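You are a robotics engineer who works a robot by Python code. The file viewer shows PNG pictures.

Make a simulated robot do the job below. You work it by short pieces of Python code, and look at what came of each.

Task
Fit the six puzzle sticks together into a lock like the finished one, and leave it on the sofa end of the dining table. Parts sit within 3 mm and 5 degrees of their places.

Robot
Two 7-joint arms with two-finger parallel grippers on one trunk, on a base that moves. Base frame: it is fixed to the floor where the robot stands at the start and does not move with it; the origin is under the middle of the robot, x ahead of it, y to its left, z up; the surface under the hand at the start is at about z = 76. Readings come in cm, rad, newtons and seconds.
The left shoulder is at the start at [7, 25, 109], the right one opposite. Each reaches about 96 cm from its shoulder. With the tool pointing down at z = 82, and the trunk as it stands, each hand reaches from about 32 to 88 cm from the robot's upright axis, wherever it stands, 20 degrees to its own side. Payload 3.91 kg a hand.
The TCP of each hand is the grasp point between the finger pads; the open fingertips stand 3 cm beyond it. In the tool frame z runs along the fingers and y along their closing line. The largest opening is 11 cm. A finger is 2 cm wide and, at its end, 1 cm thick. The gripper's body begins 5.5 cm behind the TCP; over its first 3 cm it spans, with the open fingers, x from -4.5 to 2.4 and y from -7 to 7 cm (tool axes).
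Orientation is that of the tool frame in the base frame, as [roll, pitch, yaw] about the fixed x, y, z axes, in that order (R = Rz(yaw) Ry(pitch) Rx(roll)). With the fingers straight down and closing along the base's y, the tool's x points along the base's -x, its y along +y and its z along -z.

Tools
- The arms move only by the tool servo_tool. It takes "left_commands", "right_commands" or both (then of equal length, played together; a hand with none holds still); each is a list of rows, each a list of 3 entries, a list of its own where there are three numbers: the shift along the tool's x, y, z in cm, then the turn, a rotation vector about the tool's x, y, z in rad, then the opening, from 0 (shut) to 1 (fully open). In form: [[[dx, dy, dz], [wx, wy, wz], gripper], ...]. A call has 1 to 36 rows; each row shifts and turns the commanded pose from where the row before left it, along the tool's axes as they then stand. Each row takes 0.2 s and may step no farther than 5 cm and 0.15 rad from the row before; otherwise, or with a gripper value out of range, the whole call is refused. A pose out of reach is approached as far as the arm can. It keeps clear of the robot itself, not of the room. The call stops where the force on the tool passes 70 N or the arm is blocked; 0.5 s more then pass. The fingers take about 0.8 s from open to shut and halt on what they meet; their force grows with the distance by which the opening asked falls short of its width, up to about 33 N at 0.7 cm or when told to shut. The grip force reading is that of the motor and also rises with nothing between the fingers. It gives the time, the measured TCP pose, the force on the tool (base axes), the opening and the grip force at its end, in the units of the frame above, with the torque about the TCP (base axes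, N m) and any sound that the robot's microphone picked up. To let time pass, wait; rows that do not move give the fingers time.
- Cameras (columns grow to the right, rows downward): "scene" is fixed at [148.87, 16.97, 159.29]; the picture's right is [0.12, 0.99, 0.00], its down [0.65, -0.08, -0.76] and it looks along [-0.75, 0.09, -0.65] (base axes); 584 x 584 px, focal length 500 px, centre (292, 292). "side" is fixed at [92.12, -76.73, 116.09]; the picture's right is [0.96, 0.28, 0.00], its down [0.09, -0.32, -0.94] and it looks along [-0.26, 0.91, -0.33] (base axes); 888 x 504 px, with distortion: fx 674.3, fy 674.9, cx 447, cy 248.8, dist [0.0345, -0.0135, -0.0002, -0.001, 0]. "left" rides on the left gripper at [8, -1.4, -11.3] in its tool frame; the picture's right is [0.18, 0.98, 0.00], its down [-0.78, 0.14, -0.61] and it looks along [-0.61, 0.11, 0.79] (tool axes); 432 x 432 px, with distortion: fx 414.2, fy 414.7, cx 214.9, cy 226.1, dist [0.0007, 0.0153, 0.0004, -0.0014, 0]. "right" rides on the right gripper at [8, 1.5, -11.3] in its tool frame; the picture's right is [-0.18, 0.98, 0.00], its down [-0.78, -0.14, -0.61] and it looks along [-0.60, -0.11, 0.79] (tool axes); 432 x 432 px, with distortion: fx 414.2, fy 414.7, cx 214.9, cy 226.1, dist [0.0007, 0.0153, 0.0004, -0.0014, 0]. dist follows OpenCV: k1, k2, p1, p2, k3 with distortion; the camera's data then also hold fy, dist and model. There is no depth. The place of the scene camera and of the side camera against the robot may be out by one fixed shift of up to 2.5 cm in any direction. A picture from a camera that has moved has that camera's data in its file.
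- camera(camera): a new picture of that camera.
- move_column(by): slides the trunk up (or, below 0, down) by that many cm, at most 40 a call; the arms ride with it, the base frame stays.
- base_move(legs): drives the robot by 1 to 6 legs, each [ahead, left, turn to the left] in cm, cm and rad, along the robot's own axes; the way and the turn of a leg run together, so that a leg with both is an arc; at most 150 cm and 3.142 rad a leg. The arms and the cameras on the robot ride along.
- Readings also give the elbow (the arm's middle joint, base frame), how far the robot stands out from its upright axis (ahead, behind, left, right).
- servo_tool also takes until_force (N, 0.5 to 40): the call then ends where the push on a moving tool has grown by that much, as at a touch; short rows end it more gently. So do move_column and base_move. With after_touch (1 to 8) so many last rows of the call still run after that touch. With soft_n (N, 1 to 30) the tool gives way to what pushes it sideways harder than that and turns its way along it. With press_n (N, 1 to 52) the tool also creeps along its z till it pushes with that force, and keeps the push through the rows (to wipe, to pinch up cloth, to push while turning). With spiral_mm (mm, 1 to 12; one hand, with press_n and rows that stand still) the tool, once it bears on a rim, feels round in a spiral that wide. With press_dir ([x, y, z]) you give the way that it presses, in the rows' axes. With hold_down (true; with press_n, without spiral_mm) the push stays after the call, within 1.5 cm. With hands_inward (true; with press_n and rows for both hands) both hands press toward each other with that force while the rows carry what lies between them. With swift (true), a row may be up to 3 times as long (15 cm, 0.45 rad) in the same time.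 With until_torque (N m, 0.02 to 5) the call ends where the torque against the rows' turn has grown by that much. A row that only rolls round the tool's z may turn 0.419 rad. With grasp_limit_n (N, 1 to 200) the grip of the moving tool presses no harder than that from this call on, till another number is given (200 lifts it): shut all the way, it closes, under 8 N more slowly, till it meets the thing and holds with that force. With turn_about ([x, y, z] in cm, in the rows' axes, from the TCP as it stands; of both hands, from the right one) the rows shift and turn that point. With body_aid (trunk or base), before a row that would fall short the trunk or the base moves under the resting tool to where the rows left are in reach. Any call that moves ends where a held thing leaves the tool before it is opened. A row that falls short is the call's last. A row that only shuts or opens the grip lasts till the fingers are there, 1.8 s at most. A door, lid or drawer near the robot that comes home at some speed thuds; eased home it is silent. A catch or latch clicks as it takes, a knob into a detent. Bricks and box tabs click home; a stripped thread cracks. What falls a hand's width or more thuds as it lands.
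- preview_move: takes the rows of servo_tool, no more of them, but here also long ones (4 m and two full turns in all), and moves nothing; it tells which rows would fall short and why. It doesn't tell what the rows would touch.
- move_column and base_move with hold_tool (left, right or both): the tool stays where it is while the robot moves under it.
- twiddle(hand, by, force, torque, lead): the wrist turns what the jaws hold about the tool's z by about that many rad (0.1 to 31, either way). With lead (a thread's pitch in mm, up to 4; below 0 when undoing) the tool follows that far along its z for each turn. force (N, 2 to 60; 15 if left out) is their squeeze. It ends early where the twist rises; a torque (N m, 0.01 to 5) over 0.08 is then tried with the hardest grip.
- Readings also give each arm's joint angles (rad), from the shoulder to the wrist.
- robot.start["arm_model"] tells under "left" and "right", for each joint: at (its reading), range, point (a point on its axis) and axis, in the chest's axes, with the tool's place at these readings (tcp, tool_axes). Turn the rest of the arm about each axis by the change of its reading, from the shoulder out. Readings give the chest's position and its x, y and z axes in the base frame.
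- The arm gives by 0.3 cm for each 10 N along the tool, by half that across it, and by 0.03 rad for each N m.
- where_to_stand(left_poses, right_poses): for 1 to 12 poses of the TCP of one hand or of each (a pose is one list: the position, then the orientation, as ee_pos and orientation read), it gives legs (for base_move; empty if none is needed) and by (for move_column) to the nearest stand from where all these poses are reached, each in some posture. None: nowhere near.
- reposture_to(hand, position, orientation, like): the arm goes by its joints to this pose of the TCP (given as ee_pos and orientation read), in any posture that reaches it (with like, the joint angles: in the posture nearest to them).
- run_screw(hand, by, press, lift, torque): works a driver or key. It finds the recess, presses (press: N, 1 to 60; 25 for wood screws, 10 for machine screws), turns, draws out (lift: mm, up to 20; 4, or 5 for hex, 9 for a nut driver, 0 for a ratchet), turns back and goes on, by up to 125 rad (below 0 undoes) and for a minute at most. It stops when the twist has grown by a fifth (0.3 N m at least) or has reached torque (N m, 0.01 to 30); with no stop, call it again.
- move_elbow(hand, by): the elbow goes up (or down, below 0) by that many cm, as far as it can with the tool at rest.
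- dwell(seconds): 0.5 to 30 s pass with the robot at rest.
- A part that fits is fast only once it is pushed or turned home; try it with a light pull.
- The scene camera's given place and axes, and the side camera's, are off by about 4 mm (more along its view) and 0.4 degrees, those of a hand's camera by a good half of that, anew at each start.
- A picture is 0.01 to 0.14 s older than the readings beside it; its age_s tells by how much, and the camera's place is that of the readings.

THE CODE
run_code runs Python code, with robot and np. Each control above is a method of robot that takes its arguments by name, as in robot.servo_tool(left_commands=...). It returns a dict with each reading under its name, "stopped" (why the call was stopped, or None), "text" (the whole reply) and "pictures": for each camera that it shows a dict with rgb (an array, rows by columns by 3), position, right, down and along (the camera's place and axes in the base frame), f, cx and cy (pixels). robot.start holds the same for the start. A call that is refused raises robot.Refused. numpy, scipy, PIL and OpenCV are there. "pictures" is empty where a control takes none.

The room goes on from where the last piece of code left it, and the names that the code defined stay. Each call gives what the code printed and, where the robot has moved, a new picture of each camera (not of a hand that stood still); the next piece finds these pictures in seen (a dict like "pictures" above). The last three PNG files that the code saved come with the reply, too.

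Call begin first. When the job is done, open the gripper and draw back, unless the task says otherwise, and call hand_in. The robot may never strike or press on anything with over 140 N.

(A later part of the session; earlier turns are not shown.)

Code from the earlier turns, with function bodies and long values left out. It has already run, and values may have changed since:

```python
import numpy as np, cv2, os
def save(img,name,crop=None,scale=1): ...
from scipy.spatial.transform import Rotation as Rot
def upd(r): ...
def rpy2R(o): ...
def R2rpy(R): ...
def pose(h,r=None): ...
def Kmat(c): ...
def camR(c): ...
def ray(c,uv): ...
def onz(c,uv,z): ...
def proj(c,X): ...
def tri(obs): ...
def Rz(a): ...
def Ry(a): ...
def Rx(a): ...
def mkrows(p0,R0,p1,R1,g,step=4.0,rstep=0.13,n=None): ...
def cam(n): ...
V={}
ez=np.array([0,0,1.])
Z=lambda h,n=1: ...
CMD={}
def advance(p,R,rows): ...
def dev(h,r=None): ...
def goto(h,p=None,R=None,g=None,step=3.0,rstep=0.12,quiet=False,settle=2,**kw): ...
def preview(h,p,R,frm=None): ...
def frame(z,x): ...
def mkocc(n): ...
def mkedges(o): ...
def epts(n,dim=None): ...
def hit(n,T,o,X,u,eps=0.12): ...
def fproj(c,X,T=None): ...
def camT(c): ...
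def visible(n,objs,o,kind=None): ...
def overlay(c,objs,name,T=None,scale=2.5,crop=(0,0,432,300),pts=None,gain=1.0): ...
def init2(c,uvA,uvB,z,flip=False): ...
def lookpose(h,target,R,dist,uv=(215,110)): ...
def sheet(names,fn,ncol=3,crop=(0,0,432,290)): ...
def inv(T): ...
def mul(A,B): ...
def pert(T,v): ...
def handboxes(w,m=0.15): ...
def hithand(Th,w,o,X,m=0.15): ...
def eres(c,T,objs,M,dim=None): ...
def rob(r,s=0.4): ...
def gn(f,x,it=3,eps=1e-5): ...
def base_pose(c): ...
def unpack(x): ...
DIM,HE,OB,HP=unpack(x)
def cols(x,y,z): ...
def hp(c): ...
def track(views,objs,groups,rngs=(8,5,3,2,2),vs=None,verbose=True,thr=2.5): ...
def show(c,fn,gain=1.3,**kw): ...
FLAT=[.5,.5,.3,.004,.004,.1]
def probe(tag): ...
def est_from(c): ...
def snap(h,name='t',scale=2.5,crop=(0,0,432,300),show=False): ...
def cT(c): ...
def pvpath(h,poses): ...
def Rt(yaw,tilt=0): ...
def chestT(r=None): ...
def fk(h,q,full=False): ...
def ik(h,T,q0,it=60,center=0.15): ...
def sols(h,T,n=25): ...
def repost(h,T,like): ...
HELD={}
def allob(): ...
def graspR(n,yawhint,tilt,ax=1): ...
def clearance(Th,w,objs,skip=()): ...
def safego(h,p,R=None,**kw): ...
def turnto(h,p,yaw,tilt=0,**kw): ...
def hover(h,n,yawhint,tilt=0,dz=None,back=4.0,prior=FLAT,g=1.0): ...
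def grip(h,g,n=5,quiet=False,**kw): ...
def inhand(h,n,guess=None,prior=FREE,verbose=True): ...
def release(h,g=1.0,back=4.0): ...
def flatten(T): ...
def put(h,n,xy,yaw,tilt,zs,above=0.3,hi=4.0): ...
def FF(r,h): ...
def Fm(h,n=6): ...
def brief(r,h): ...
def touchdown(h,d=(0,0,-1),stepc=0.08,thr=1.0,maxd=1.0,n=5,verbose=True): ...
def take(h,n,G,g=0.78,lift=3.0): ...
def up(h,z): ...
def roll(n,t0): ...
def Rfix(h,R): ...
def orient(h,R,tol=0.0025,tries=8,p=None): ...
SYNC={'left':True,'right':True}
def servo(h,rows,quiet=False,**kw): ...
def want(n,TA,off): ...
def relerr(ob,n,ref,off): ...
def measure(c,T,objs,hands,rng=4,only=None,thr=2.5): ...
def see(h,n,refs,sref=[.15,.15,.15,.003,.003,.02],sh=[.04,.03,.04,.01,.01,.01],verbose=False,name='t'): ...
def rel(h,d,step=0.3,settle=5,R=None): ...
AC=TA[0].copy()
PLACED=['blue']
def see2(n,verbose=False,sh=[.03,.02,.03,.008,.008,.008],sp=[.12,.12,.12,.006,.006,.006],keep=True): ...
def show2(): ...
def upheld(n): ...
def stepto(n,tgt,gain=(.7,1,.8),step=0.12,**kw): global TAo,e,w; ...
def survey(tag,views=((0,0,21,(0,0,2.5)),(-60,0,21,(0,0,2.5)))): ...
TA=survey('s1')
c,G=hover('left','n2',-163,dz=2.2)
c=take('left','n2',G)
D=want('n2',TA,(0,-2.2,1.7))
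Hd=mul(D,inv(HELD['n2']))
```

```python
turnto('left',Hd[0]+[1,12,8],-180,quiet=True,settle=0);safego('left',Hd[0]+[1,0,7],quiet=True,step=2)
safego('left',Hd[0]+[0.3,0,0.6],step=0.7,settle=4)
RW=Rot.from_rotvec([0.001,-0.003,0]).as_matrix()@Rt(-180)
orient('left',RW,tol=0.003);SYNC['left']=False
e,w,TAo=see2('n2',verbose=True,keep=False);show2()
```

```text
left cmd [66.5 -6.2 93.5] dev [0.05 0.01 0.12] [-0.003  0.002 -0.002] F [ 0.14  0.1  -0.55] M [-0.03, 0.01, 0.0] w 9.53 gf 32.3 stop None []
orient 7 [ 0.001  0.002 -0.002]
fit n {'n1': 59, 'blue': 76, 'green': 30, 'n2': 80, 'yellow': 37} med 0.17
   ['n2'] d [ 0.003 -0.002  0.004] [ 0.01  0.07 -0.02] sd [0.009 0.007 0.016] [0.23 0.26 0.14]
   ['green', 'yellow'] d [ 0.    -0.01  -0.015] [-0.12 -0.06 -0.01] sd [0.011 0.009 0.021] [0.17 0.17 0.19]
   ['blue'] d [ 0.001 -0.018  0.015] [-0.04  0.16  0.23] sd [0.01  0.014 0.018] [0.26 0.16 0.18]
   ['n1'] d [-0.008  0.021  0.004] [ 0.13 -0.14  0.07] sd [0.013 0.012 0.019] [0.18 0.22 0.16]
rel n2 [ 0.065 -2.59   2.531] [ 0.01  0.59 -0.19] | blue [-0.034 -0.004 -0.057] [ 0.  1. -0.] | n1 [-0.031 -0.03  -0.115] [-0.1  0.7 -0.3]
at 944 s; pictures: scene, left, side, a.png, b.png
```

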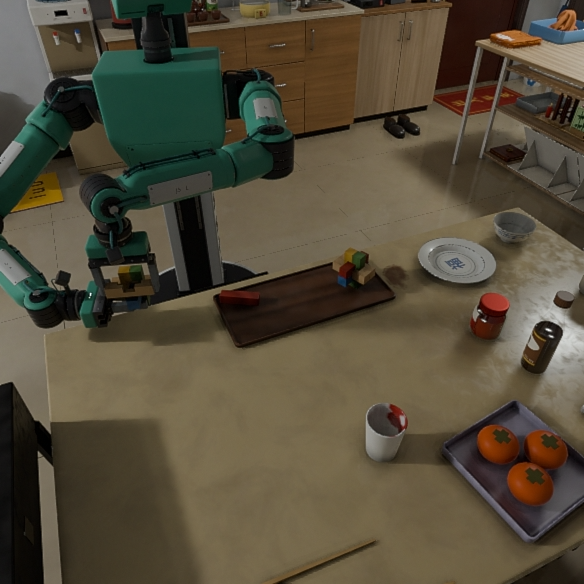

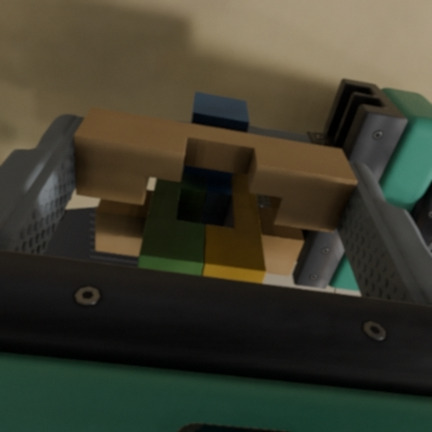

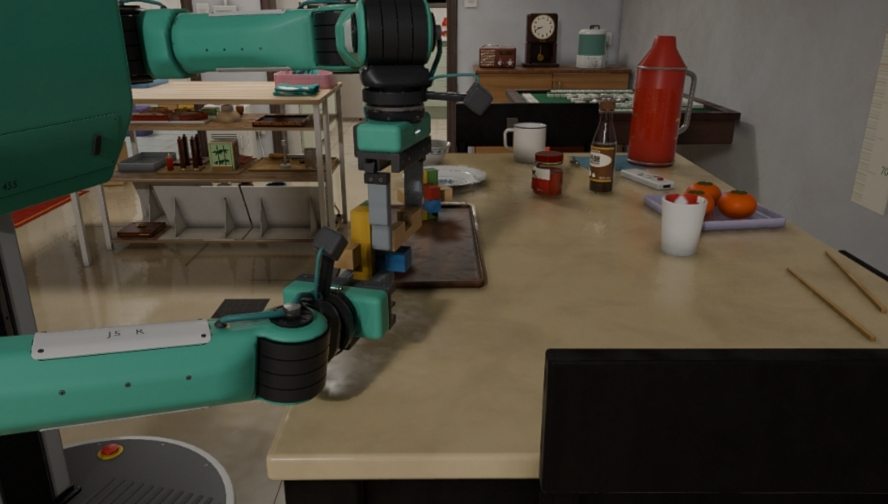

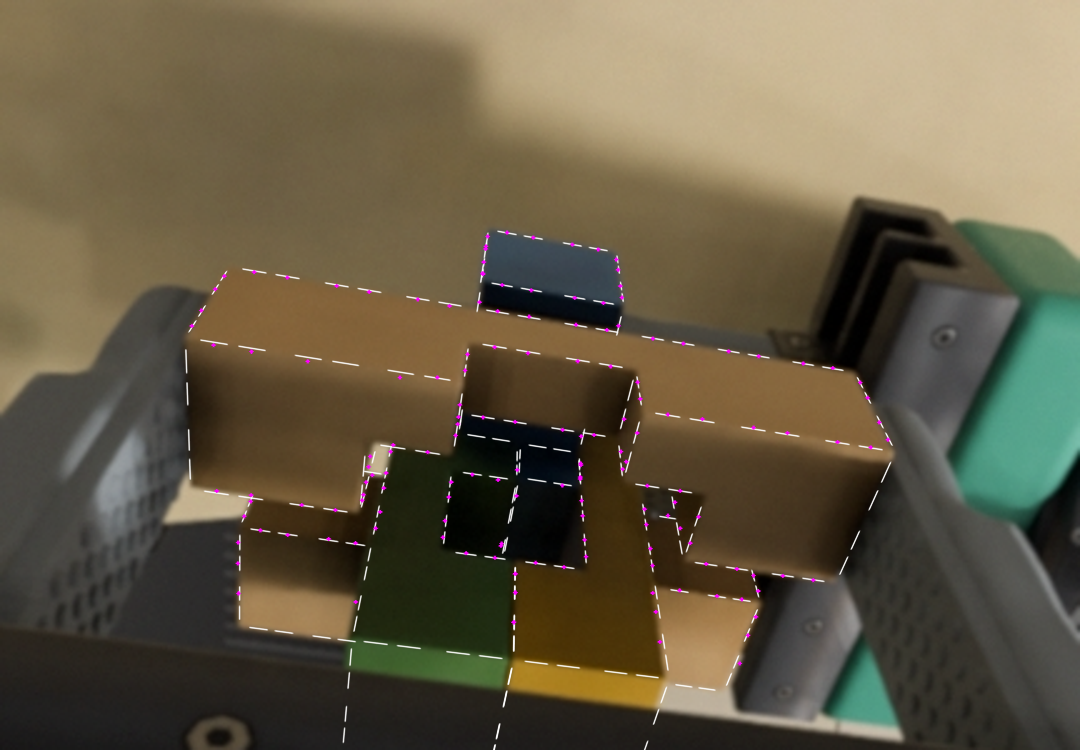

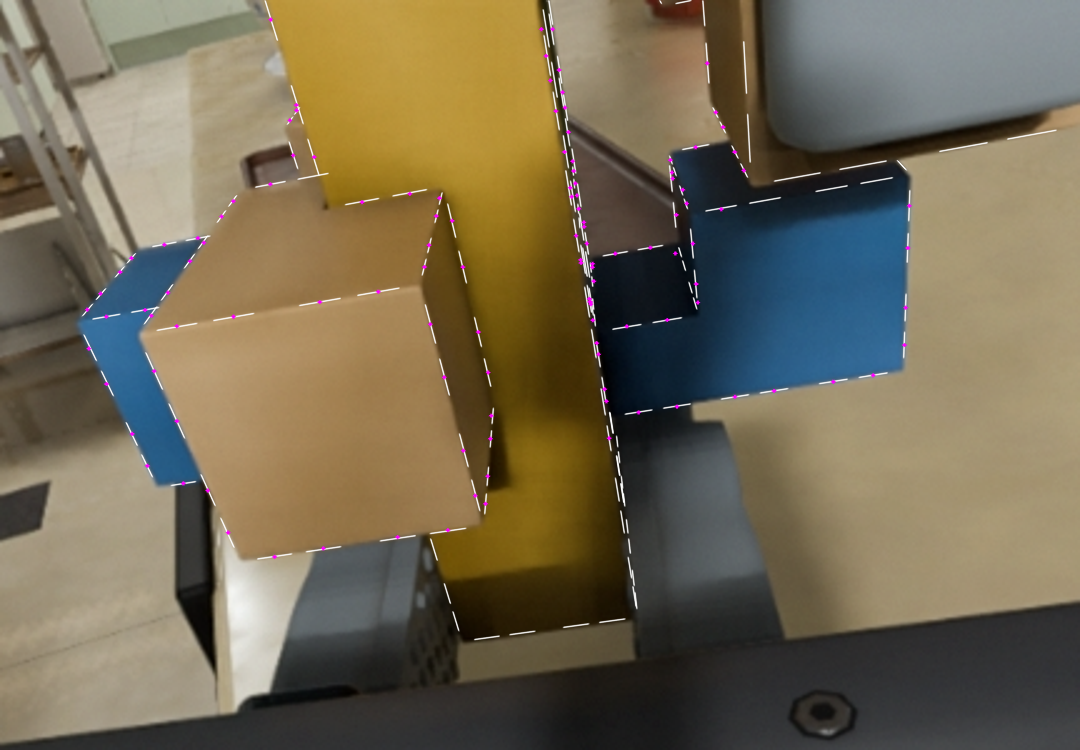

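```python
upheld('n2');F0=Fm('left',10)
ok=True
for tgt in ((0,-1.75,1.6),(0,-1.4,1.6),(0,-1.0,1.6),(0,-0.5,1.55),(0,-0.08,1.5)):
    f=stepto('n2',tgt,keep=False)
    if np.linalg.norm(f)>1.5: ok=False;break
if ok:
  for tgt in ((0,-0.01,1.25),(0,-0.01,0.95),(0,-0.01,0.5),(0,0,0.05)):
    f=stepto('n2',tgt,gain=(.6,.7,1),step=0.08,keep=False)
    if np.linalg.norm(f)>1.5: break
show2()
```

```text
F [0.1 0.2 0. ]  rel n2 [ 0.086 -1.801  1.804] [ 0.1   0.65 -0.09] | blue [-0.037  0.007 -0.081] [ 0.2  1.  -0. ] | n1 [-0.05  -0.03  -0.129] [-0.1  0.8 -0.4]
F [ 0.1  0.2 -0.2]  rel n2 [ 0.059 -1.287  1.636] [-0.14  0.64  0.1 ] | blue [-0.036  0.003 -0.07 ] [ 0.1  1.  -0. ] | n1 [-0.054 -0.038 -0.116] [-0.3  0.8 -0.4]
F [ 0.4 -2.1  0.2]  rel n2 [-0.072 -1.134  1.607] [ 0.11  0.74 -0.16] | blue [-0.051 -0.014 -0.057] [0.  1.  0.1] | n1 [-0.054 -0.036 -0.116] [-0.4  0.8 -0.3]
at 953 s; pictures: scene, right, left, side, a.png, b.png
```

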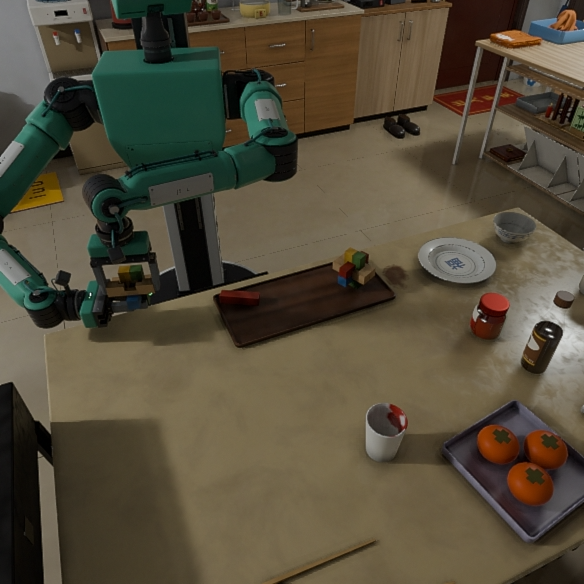

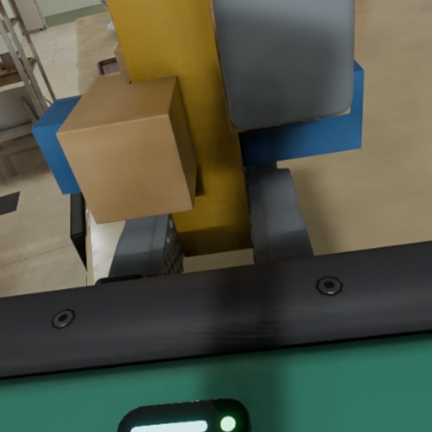

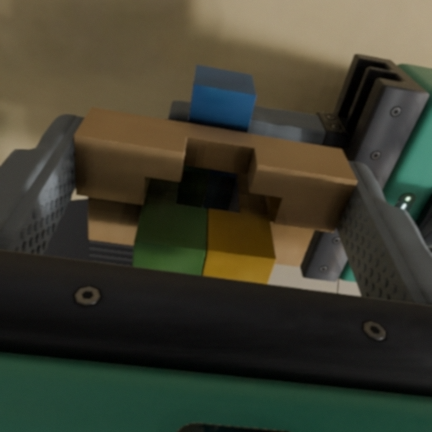

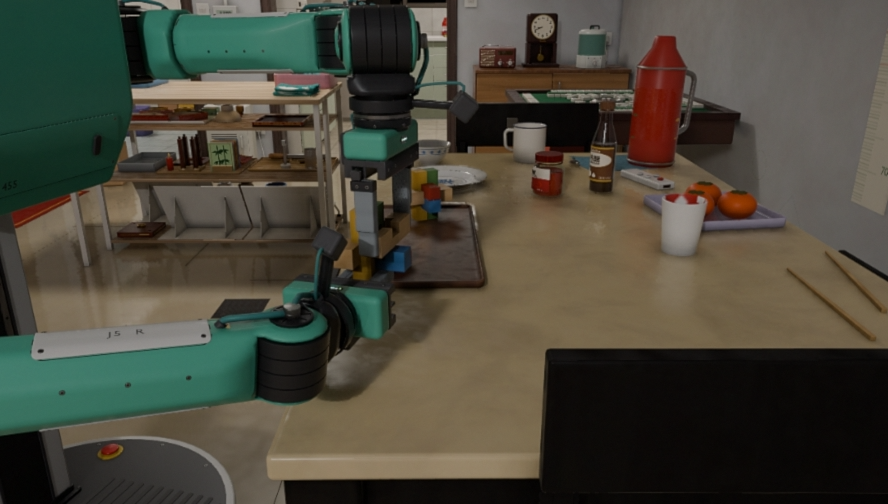

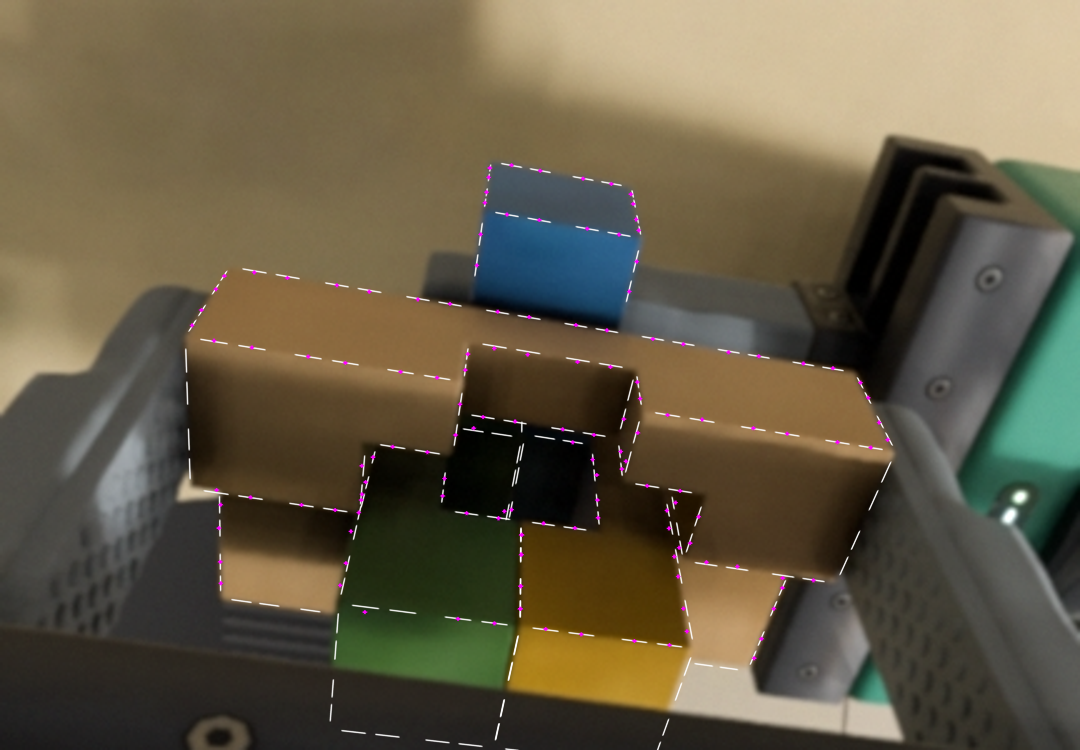

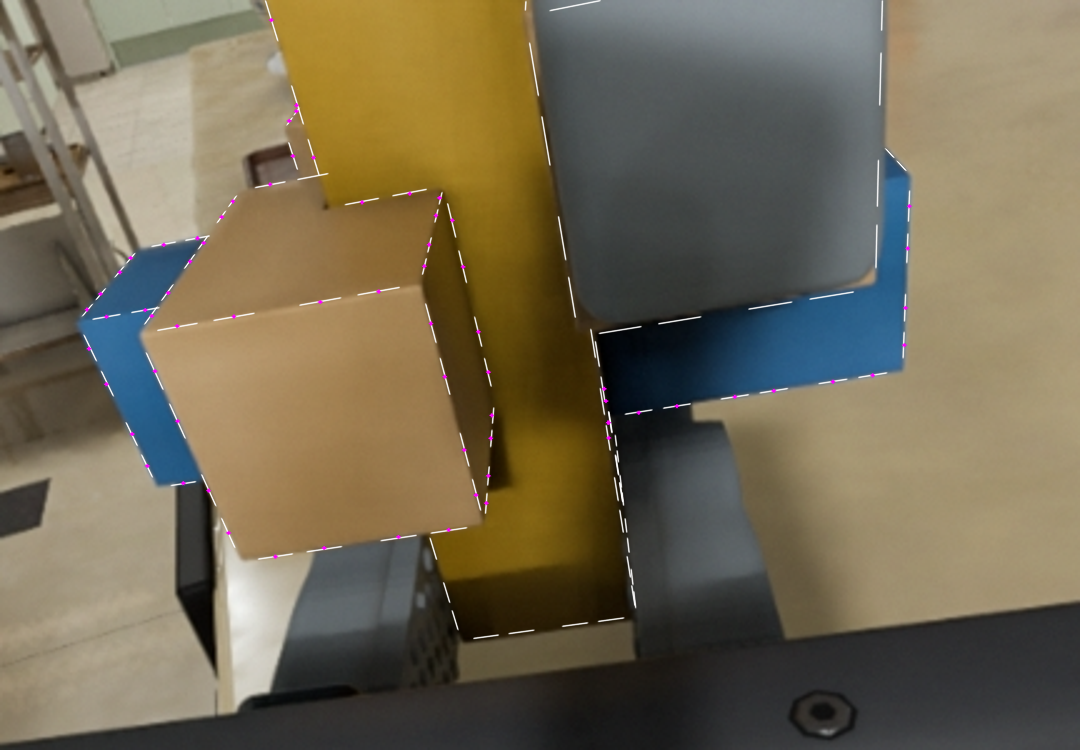

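```python
ok=False
for k in range(5):
    f=stepto('n2',(0.01,-1.4,1.6),gain=(.7,1,.5),keep=False)
    f=stepto('n2',(0.01,-0.95,1.6),gain=(.3,1,.5),keep=False)
    if abs(f[1])<1.0 and e[1]>-1.07: ok=True;break
if ok:
  for tgt in ((0,-0.5,1.55),(0,-0.08,1.5),(0,-0.01,1.25),(0,-0.01,0.95),(0,-0.01,0.5),(0,0,0.05)):
    f=stepto('n2',tgt,gain=(.5,.8,1),step=0.08,keep=False)
    if np.linalg.norm(f)>1.5: break
show2()
```

```text
F [ 0.1 -0.   0.1]  rel n2 [-0.071 -1.236  1.603] [ 0.05  0.8  -0.04] | blue [-0.033  0.001 -0.071] [ 0.1  1.  -0.2] | n1 [-0.054 -0.042 -0.115] [-0.3  0.8 -0.5]
F [-0.8  0.1 -0.2]  rel n2 [ 0.032 -1.015  1.561] [0.16 0.74 0.05] | blue [-0.058 -0.007 -0.061] [0.1 1.1 0.2] | n1 [-0.059 -0.032 -0.115] [-0.3  0.9 -0.2]
F [-0.2  0.1 -0.2]  rel n2 [ 0.034 -0.568  1.607] [-0.07  0.64  0.02] | blue [-0.049 -0.005 -0.069] [0.  1.  0.1] | n1 [-0.051 -0.031 -0.125] [-0.3  0.8 -0.2]
F [ 0.4  0.  -0.4]  rel n2 [ 0.006 -0.191  1.418] [ 0.1   0.61 -0.  ] | blue [-0.032 -0.007 -0.056] [ 0.   0.9 -0.1] | n1 [-0.05  -0.027 -0.114] [ 0.1  0.8 -0.1]
F [ 0.2  0.2 -0.2]  rel n2 [-0.019 -0.002  1.224] [ 0.04  0.47 -0.09] | blue [-0.028  0.    -0.077] [-0.1  0.8 -0. ] | n1 [-0.048 -0.014 -0.136] [-0.1  0.7 -0.1]
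F [ 0.  -0.  -0.1]  rel n2 [0.015 0.03  0.929] [ 0.05  0.44 -0.15] | blue [-0.044 -0.001 -0.083] [-0.1  1.  -0. ] | n1 [-0.065 -0.013 -0.137] [-0.1  0.8 -0.1]
F [-0.3 -0.8 -0.2]  rel n2 [-0.001  0.046  0.517] [ 0.15  0.32 -0.09] | blue [-0.033 -0.004 -0.079] [-0.1  0.9 -0. ] | n1 [-0.059 -0.021 -0.132] [-0.2  0.8 -0.2]
F [-0.4  0.1 -0.2]  rel n2 [ 0.016 -0.006  0.109] [ 0.16  0.39 -0.12] | blue [-0.048  0.007 -0.081] [-0.   1.  -0.1] | n1 [-0.067 -0.006 -0.134] [-0.3  0.9 -0.2]
at 969 s; pictures: scene, right, left, side, a.png, b.png
```

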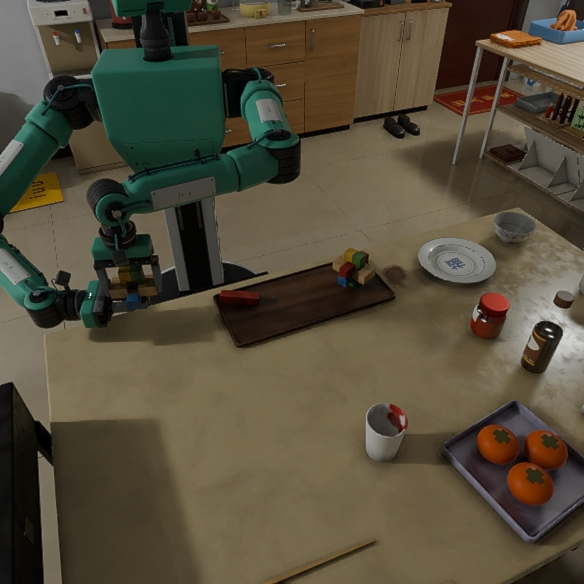

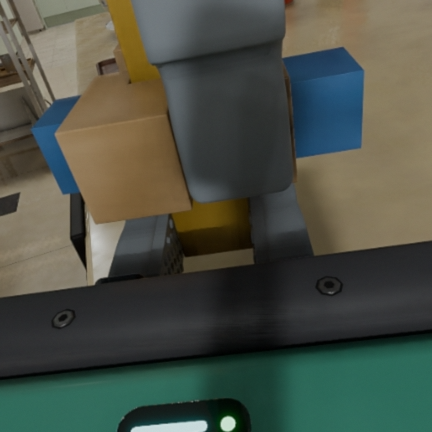

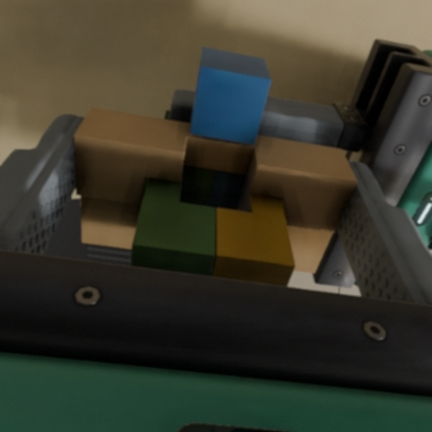

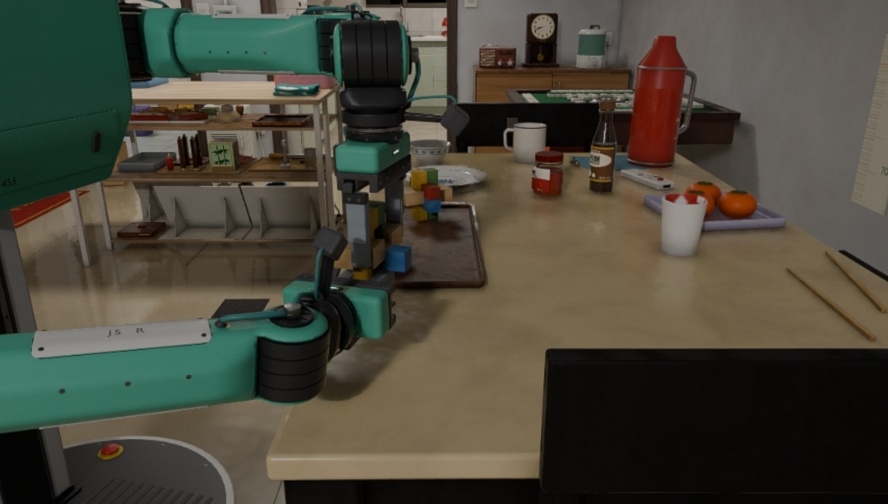

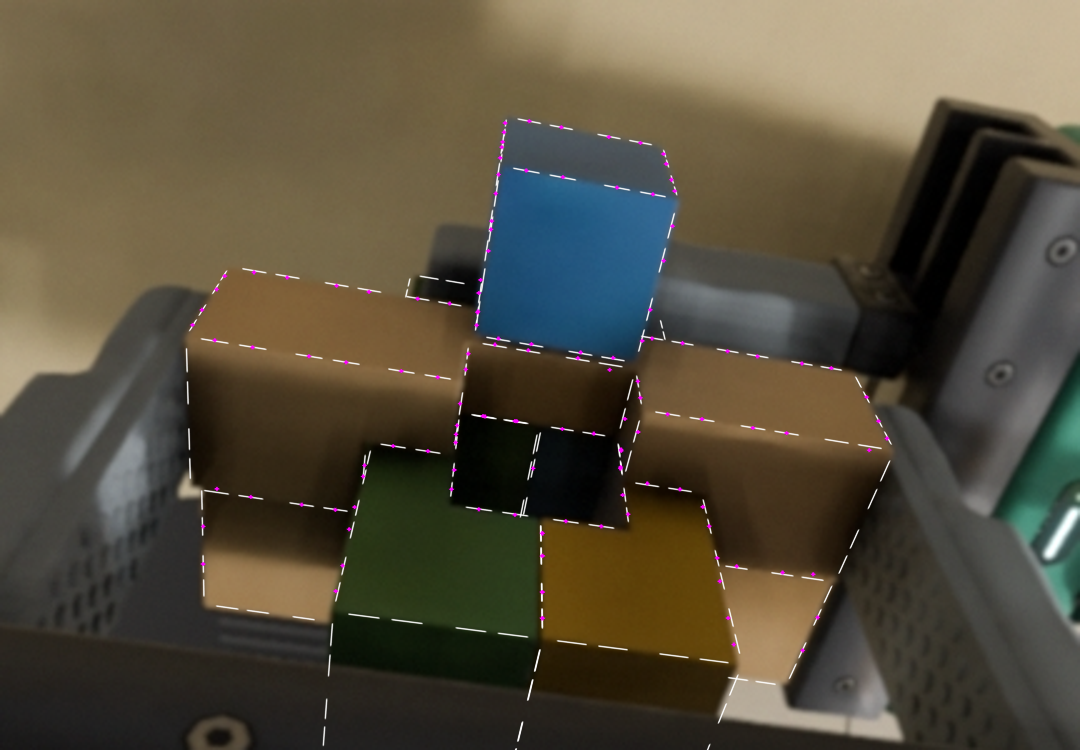

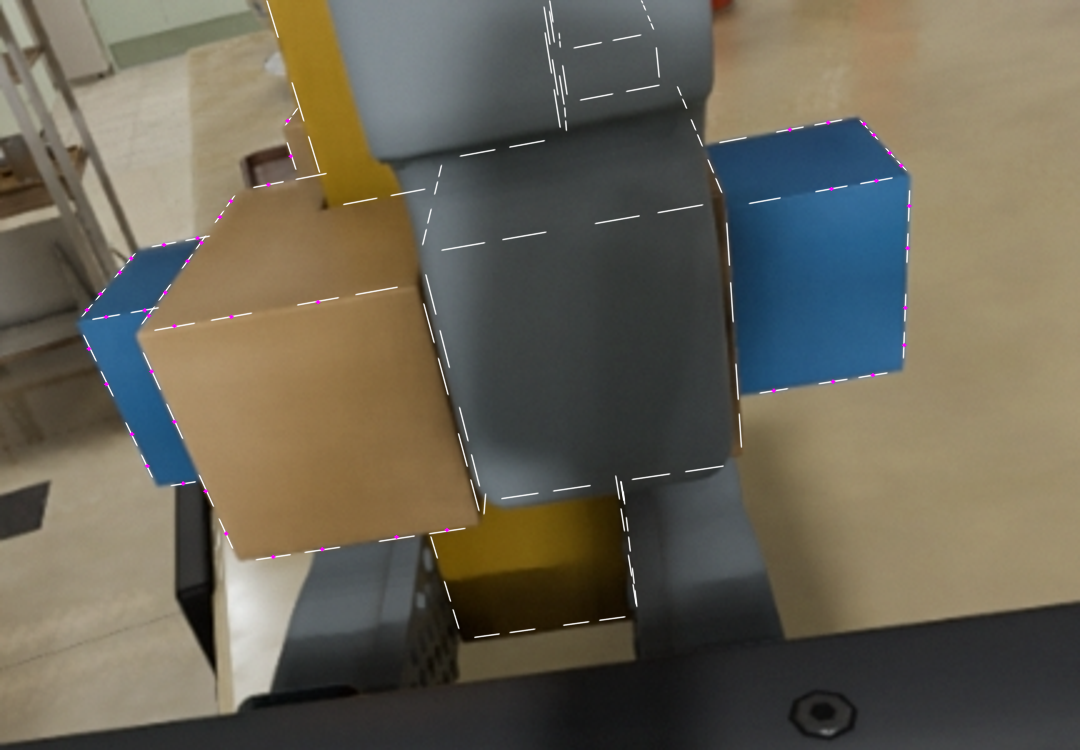

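```python
ok,f=touchdown('left',maxd=0.45,stepc=0.09,thr=0.7)
e,w,TAo=see2('n2')
release('left',g=0.96,back=0);HELD.pop('n2');PLACED.append('n2')
r=rel('left',[0,0,3],step=0.5,settle=2);r=goto('left',CMD['left'][0]+[0,0,5],g=1.0,step=1,settle=4);SYNC['left']=True
turnto('left',CMD['left'][0]+[0,0,1],-90,quiet=True)
TA=survey('s2',views=((0,0,21,(0,0,2.5)),(0,-50,21,(0,0,1.2))))
```

```text
touch [0.2, 0.0, 1.4] [ 0.28 -0.15  1.41] [64.086 -6.283 90.859]
rel n2 [-0.047  0.039 -0.18 ] [-0.08  1.09 -0.09] | blue [-0.049 -0.004 -0.089] [-0.   1.   0.1] | n1 [-0.069 -0.034 -0.142] [-0.2  0.9 -0.4]
left cmd [64.09 -6.28 98.86] dev [-0.02  0.12  0.09] [-0.002  0.003 -0.001] F [ 0.43 -0.07  0.  ] M [-0.01, 0.01, -0.01] w 10.99 gf 0.2 stop None []
blue [-0.011 -0.046 -0.047] [-0.23  0.55  0.12]
n1 [-0.058 -0.057 -0.089] [-0.28  0.35 -0.03]
n2 [ 0.019 -0.024 -0.102] [-0.55  0.46 -0.25]
[62.896 -6.15  88.802] [ 0.081 -0.566 90.025]
at 992 s; pictures: scene, left, side, a.png, b.png, c.png
```

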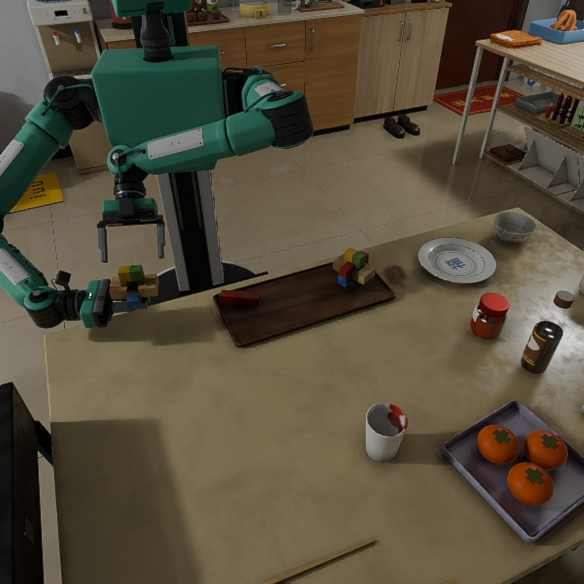

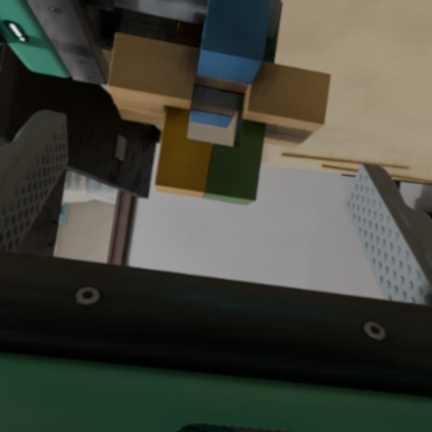

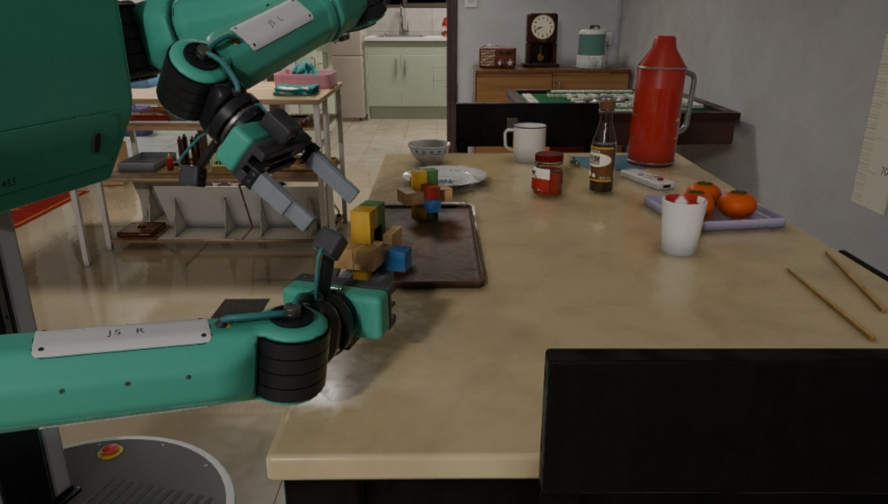

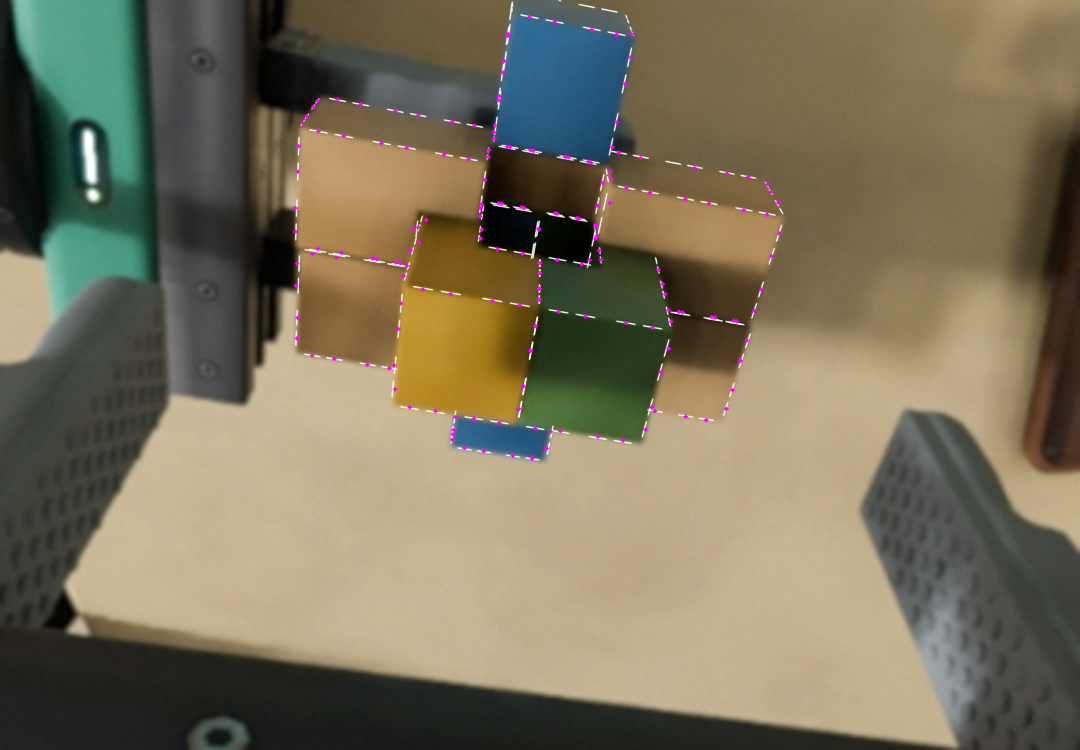

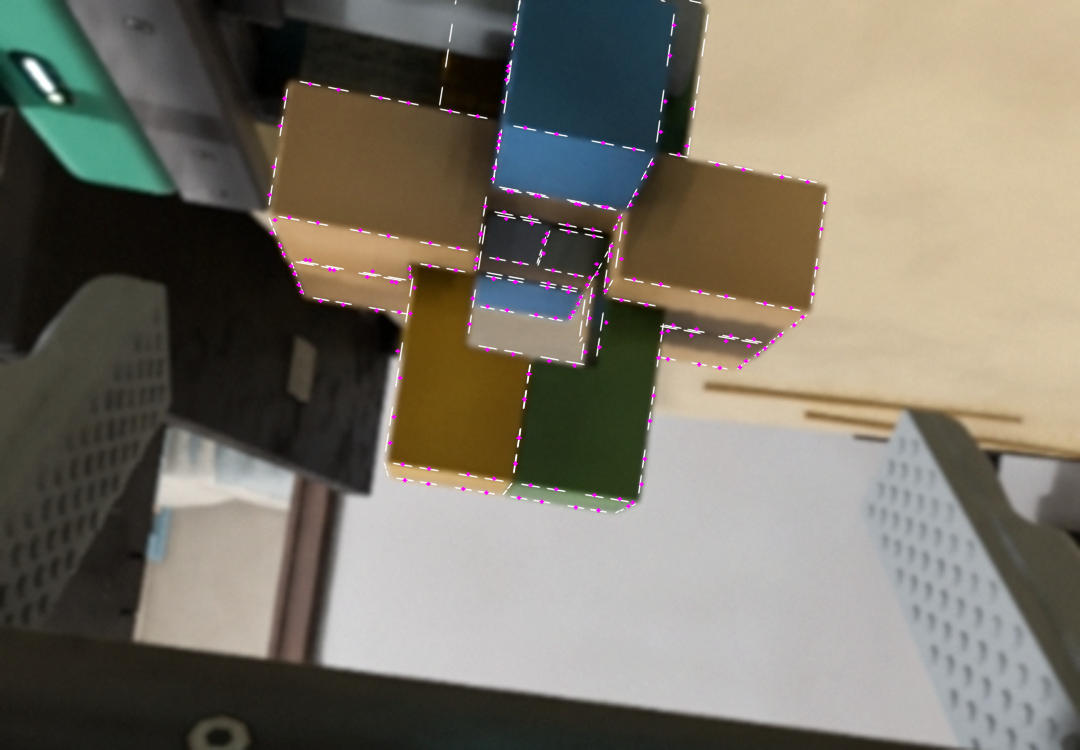

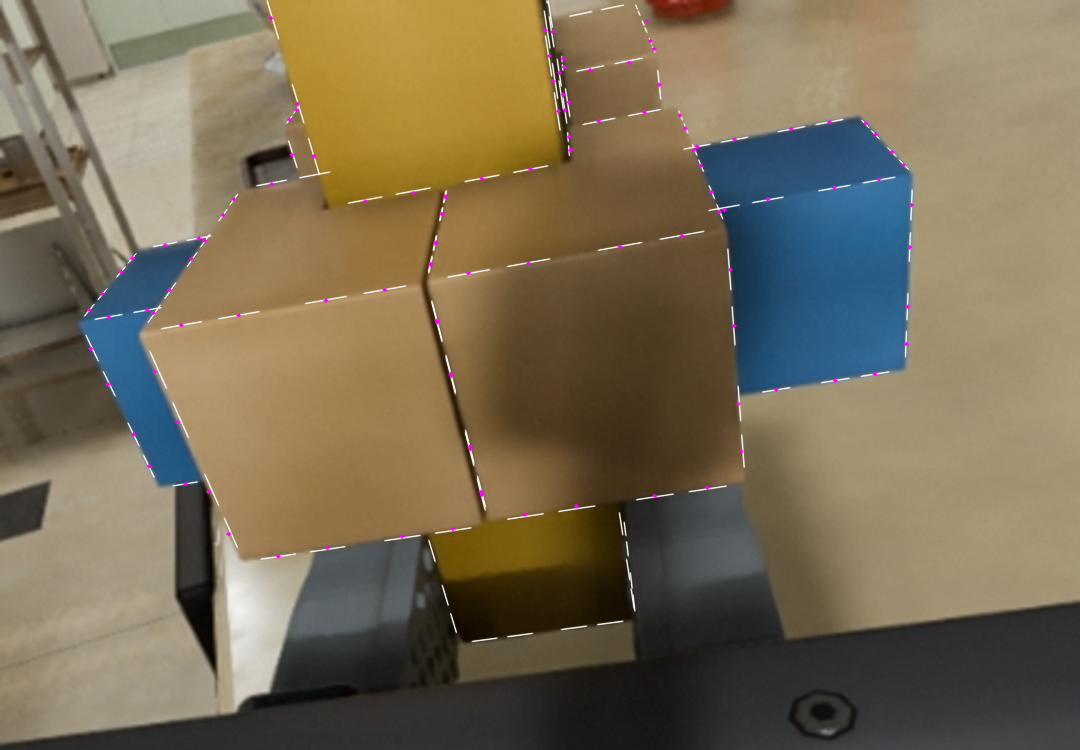

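```python
safego('left',CMD['left'][0]+[-1,6,4],Rt(0),quiet=True,settle=0);turnto('left',[57,14,92],76,g=0.6,quiet=True)
def redG():
    R,yw=graspR('red',76,-30,ax=0);ax=OB['red'][1][:,1];ax=ax*np.sign(ax[1])
    return (OB['red'][0]-1.8*ax-R@[0,0,2.5],R),yw
G,yw=redG();print(G[0],yw)
turnto('left',OB['red'][0]+[0,0,7],yw,0,quiet=True,settle=4);v1=snap('left','red1')
turnto('left',G[0]-G[1]@[0,0,4],yw,-30,quiet=True,settle=4);v2=snap('left','red2')
ob=track([v2,v1],{'red':flatten(OB['red'])},[(['red'],FLAT)],vs=[.06]*3+[.002]*3);OB['red']=flatten(ob['red']);print(OB['red'][0])
show(v1,'a.png',gain=1.5);show(v2,'b.png',gain=1.5)
```

```text
[56.067 13.06  79.794] 76.19840013495062
fit n {'red': 137} med 0.16
   ['red'] d [-0.104  0.058 -0.031] [-0.27  0.09  0.13] sd [0.009 0.043 0.038] [0.18 0.2  0.11]
[56.691 16.08  77.607]
at 1001 s; pictures: scene, left, side, a.png, b.png
```

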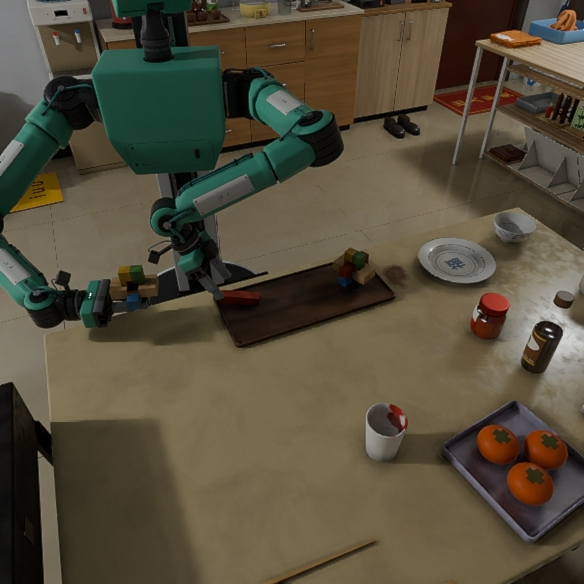

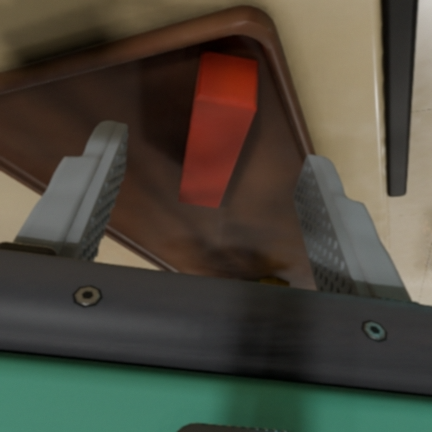

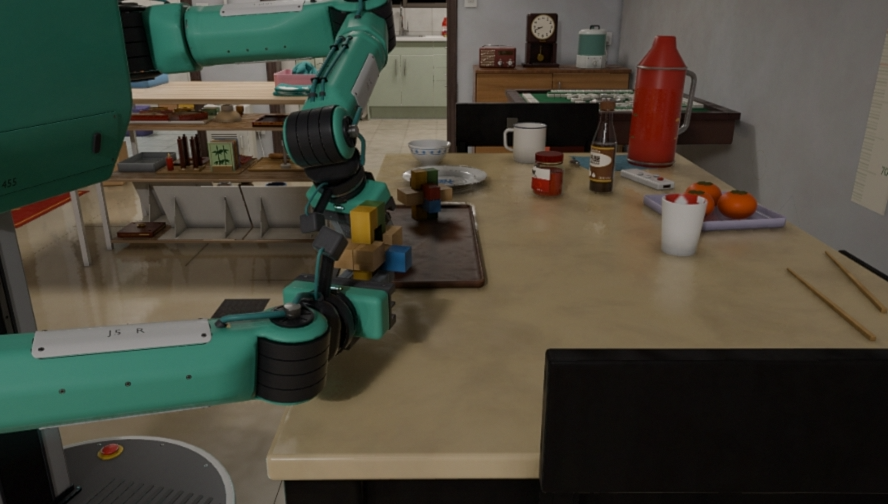

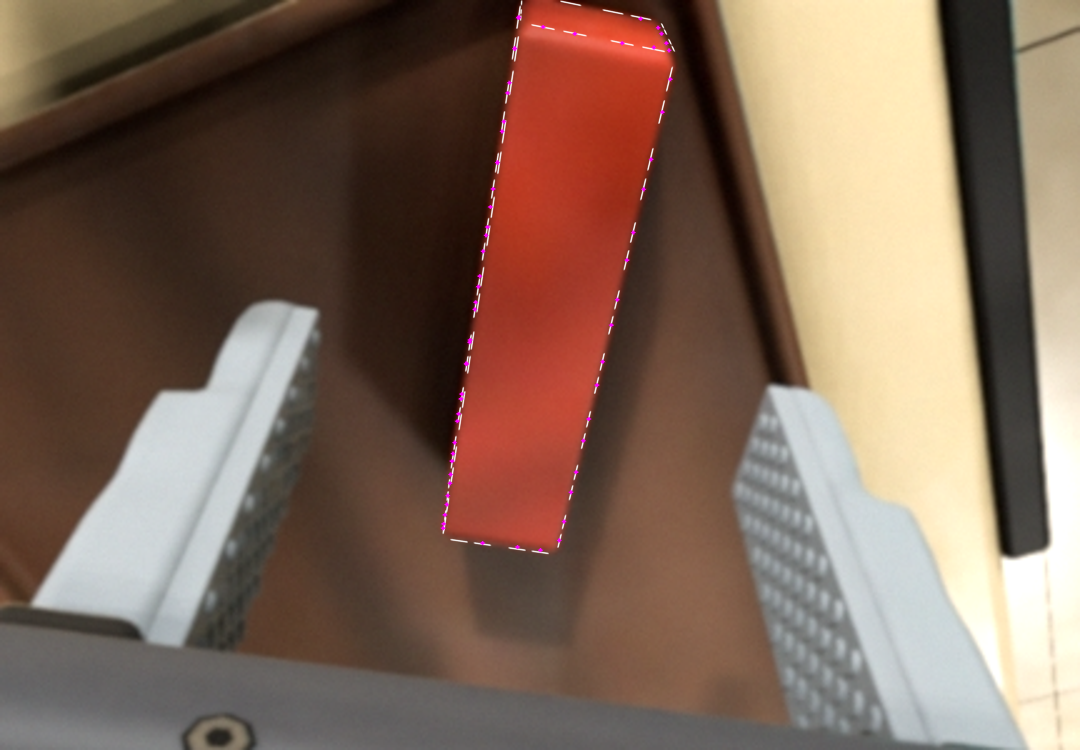

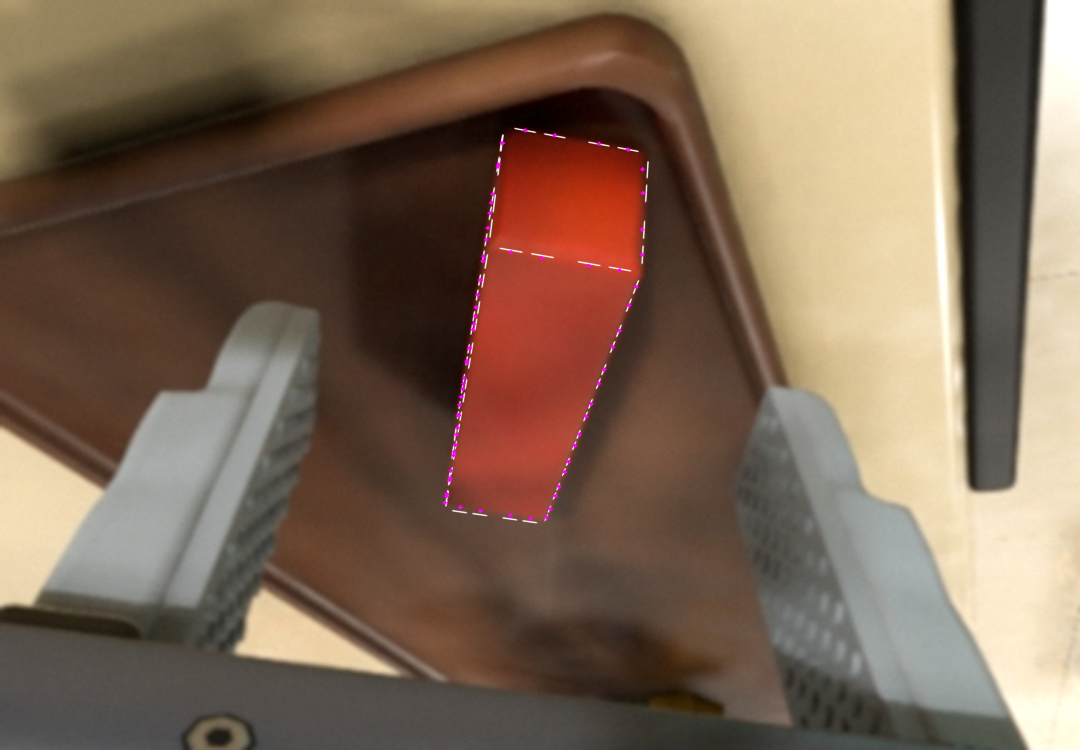

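```python
G,yw=redG()
rim=[onz(V['red2'],np.array(u)/2.5,77.3) for u in ((668,125),(765,390),(560,85),(100,205))]
print([ (G[1].T@(q-G[0])).round(2) for q in rim])
for a,b in ((rim[0],rim[1]),(rim[2],rim[3])):
    d=(b-a)/np.linalg.norm(b-a);nn=np.cross(ez,d)
    pts=[G[0]+G[1]@np.array([sx,sy*2.9,z]) for sx in(-1,1) for sy in(-1,1) for z in (3,1.8)]
    print([round(float(abs((q-a)@nn)),2) for q in pts])
grip('left',0.35,4,quiet=True)
orient('left',G[1])
h='left';n='red'
safego(h,G[0]-G[1]@[0,0,2.6],quiet=True,settle=1);F0=Fm(h,6)
for d in (1.8,1.0,0.4,0):
    r=goto(h,G[0]-G[1]@[0,0,d],step=0.3,quiet=True,settle=4);f=FF(r,h)-F0;print(f)
    if np.linalg.norm(f)>1.2: raise RuntimeError('touch')
servo(h,[[[0,0,0],[0,0,0],float(v)] for v in np.linspace(0.35,0.12,8)[1:]]+[[[0,0,0],[0,0,0],0.12]]*4)
HELD[n]=mul(inv(G),OB[n])
goto(h,CMD[h][0]+[0,0,3],step=0.6,settle=3,quiet=True)
c=inhand(h,n,prior=[.15,.15,.15,.01,.01,.01]);show(c,'a.png',gain=1.5)
```

```text
[array([4.24, 1.04, 0.41]), array([-1.22,  4.83,  3.56]), array([ 4.54, -0.62,  0.23]), array([ 0.79, -7.93,  2.4 ])]
[6.38, 6.07, 1.41, 1.1, 5.49, 5.18, 0.52, 0.21]
[4.15, 3.64, 7.11, 6.6, 2.66, 2.15, 5.62, 5.11]
orient 6 [ 0.001  0.    -0.   ]
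[-0.11 -0.31 -0.19]
[ 0.01 -0.21 -0.3 ]
[0.36 0.1  0.33]
[-0.04 -0.09 -0.46]
left cmd [55.97 13.14 79.77] dev [-0.02  0.06  0.02] [0.001 0.    0.001] F [-0.22 -0.35  1.33] M [-0.01, 0.05, 0.0] w 2.27 gf 30.7 stop None []
fit n {'red': 26} med 0.21
   ['red'] d [-0.     0.027 -0.06 ] [0.47 0.19 0.52] sd [0.014 0.063 0.034] [0.21 0.4  0.17]
in hand red [-1.551  0.007  3.465] long axis [-0.87   0.009  0.494] z axis [-0.494 -0.005 -0.87 ]
at 1021 s; pictures: scene, left, side, a.png
```

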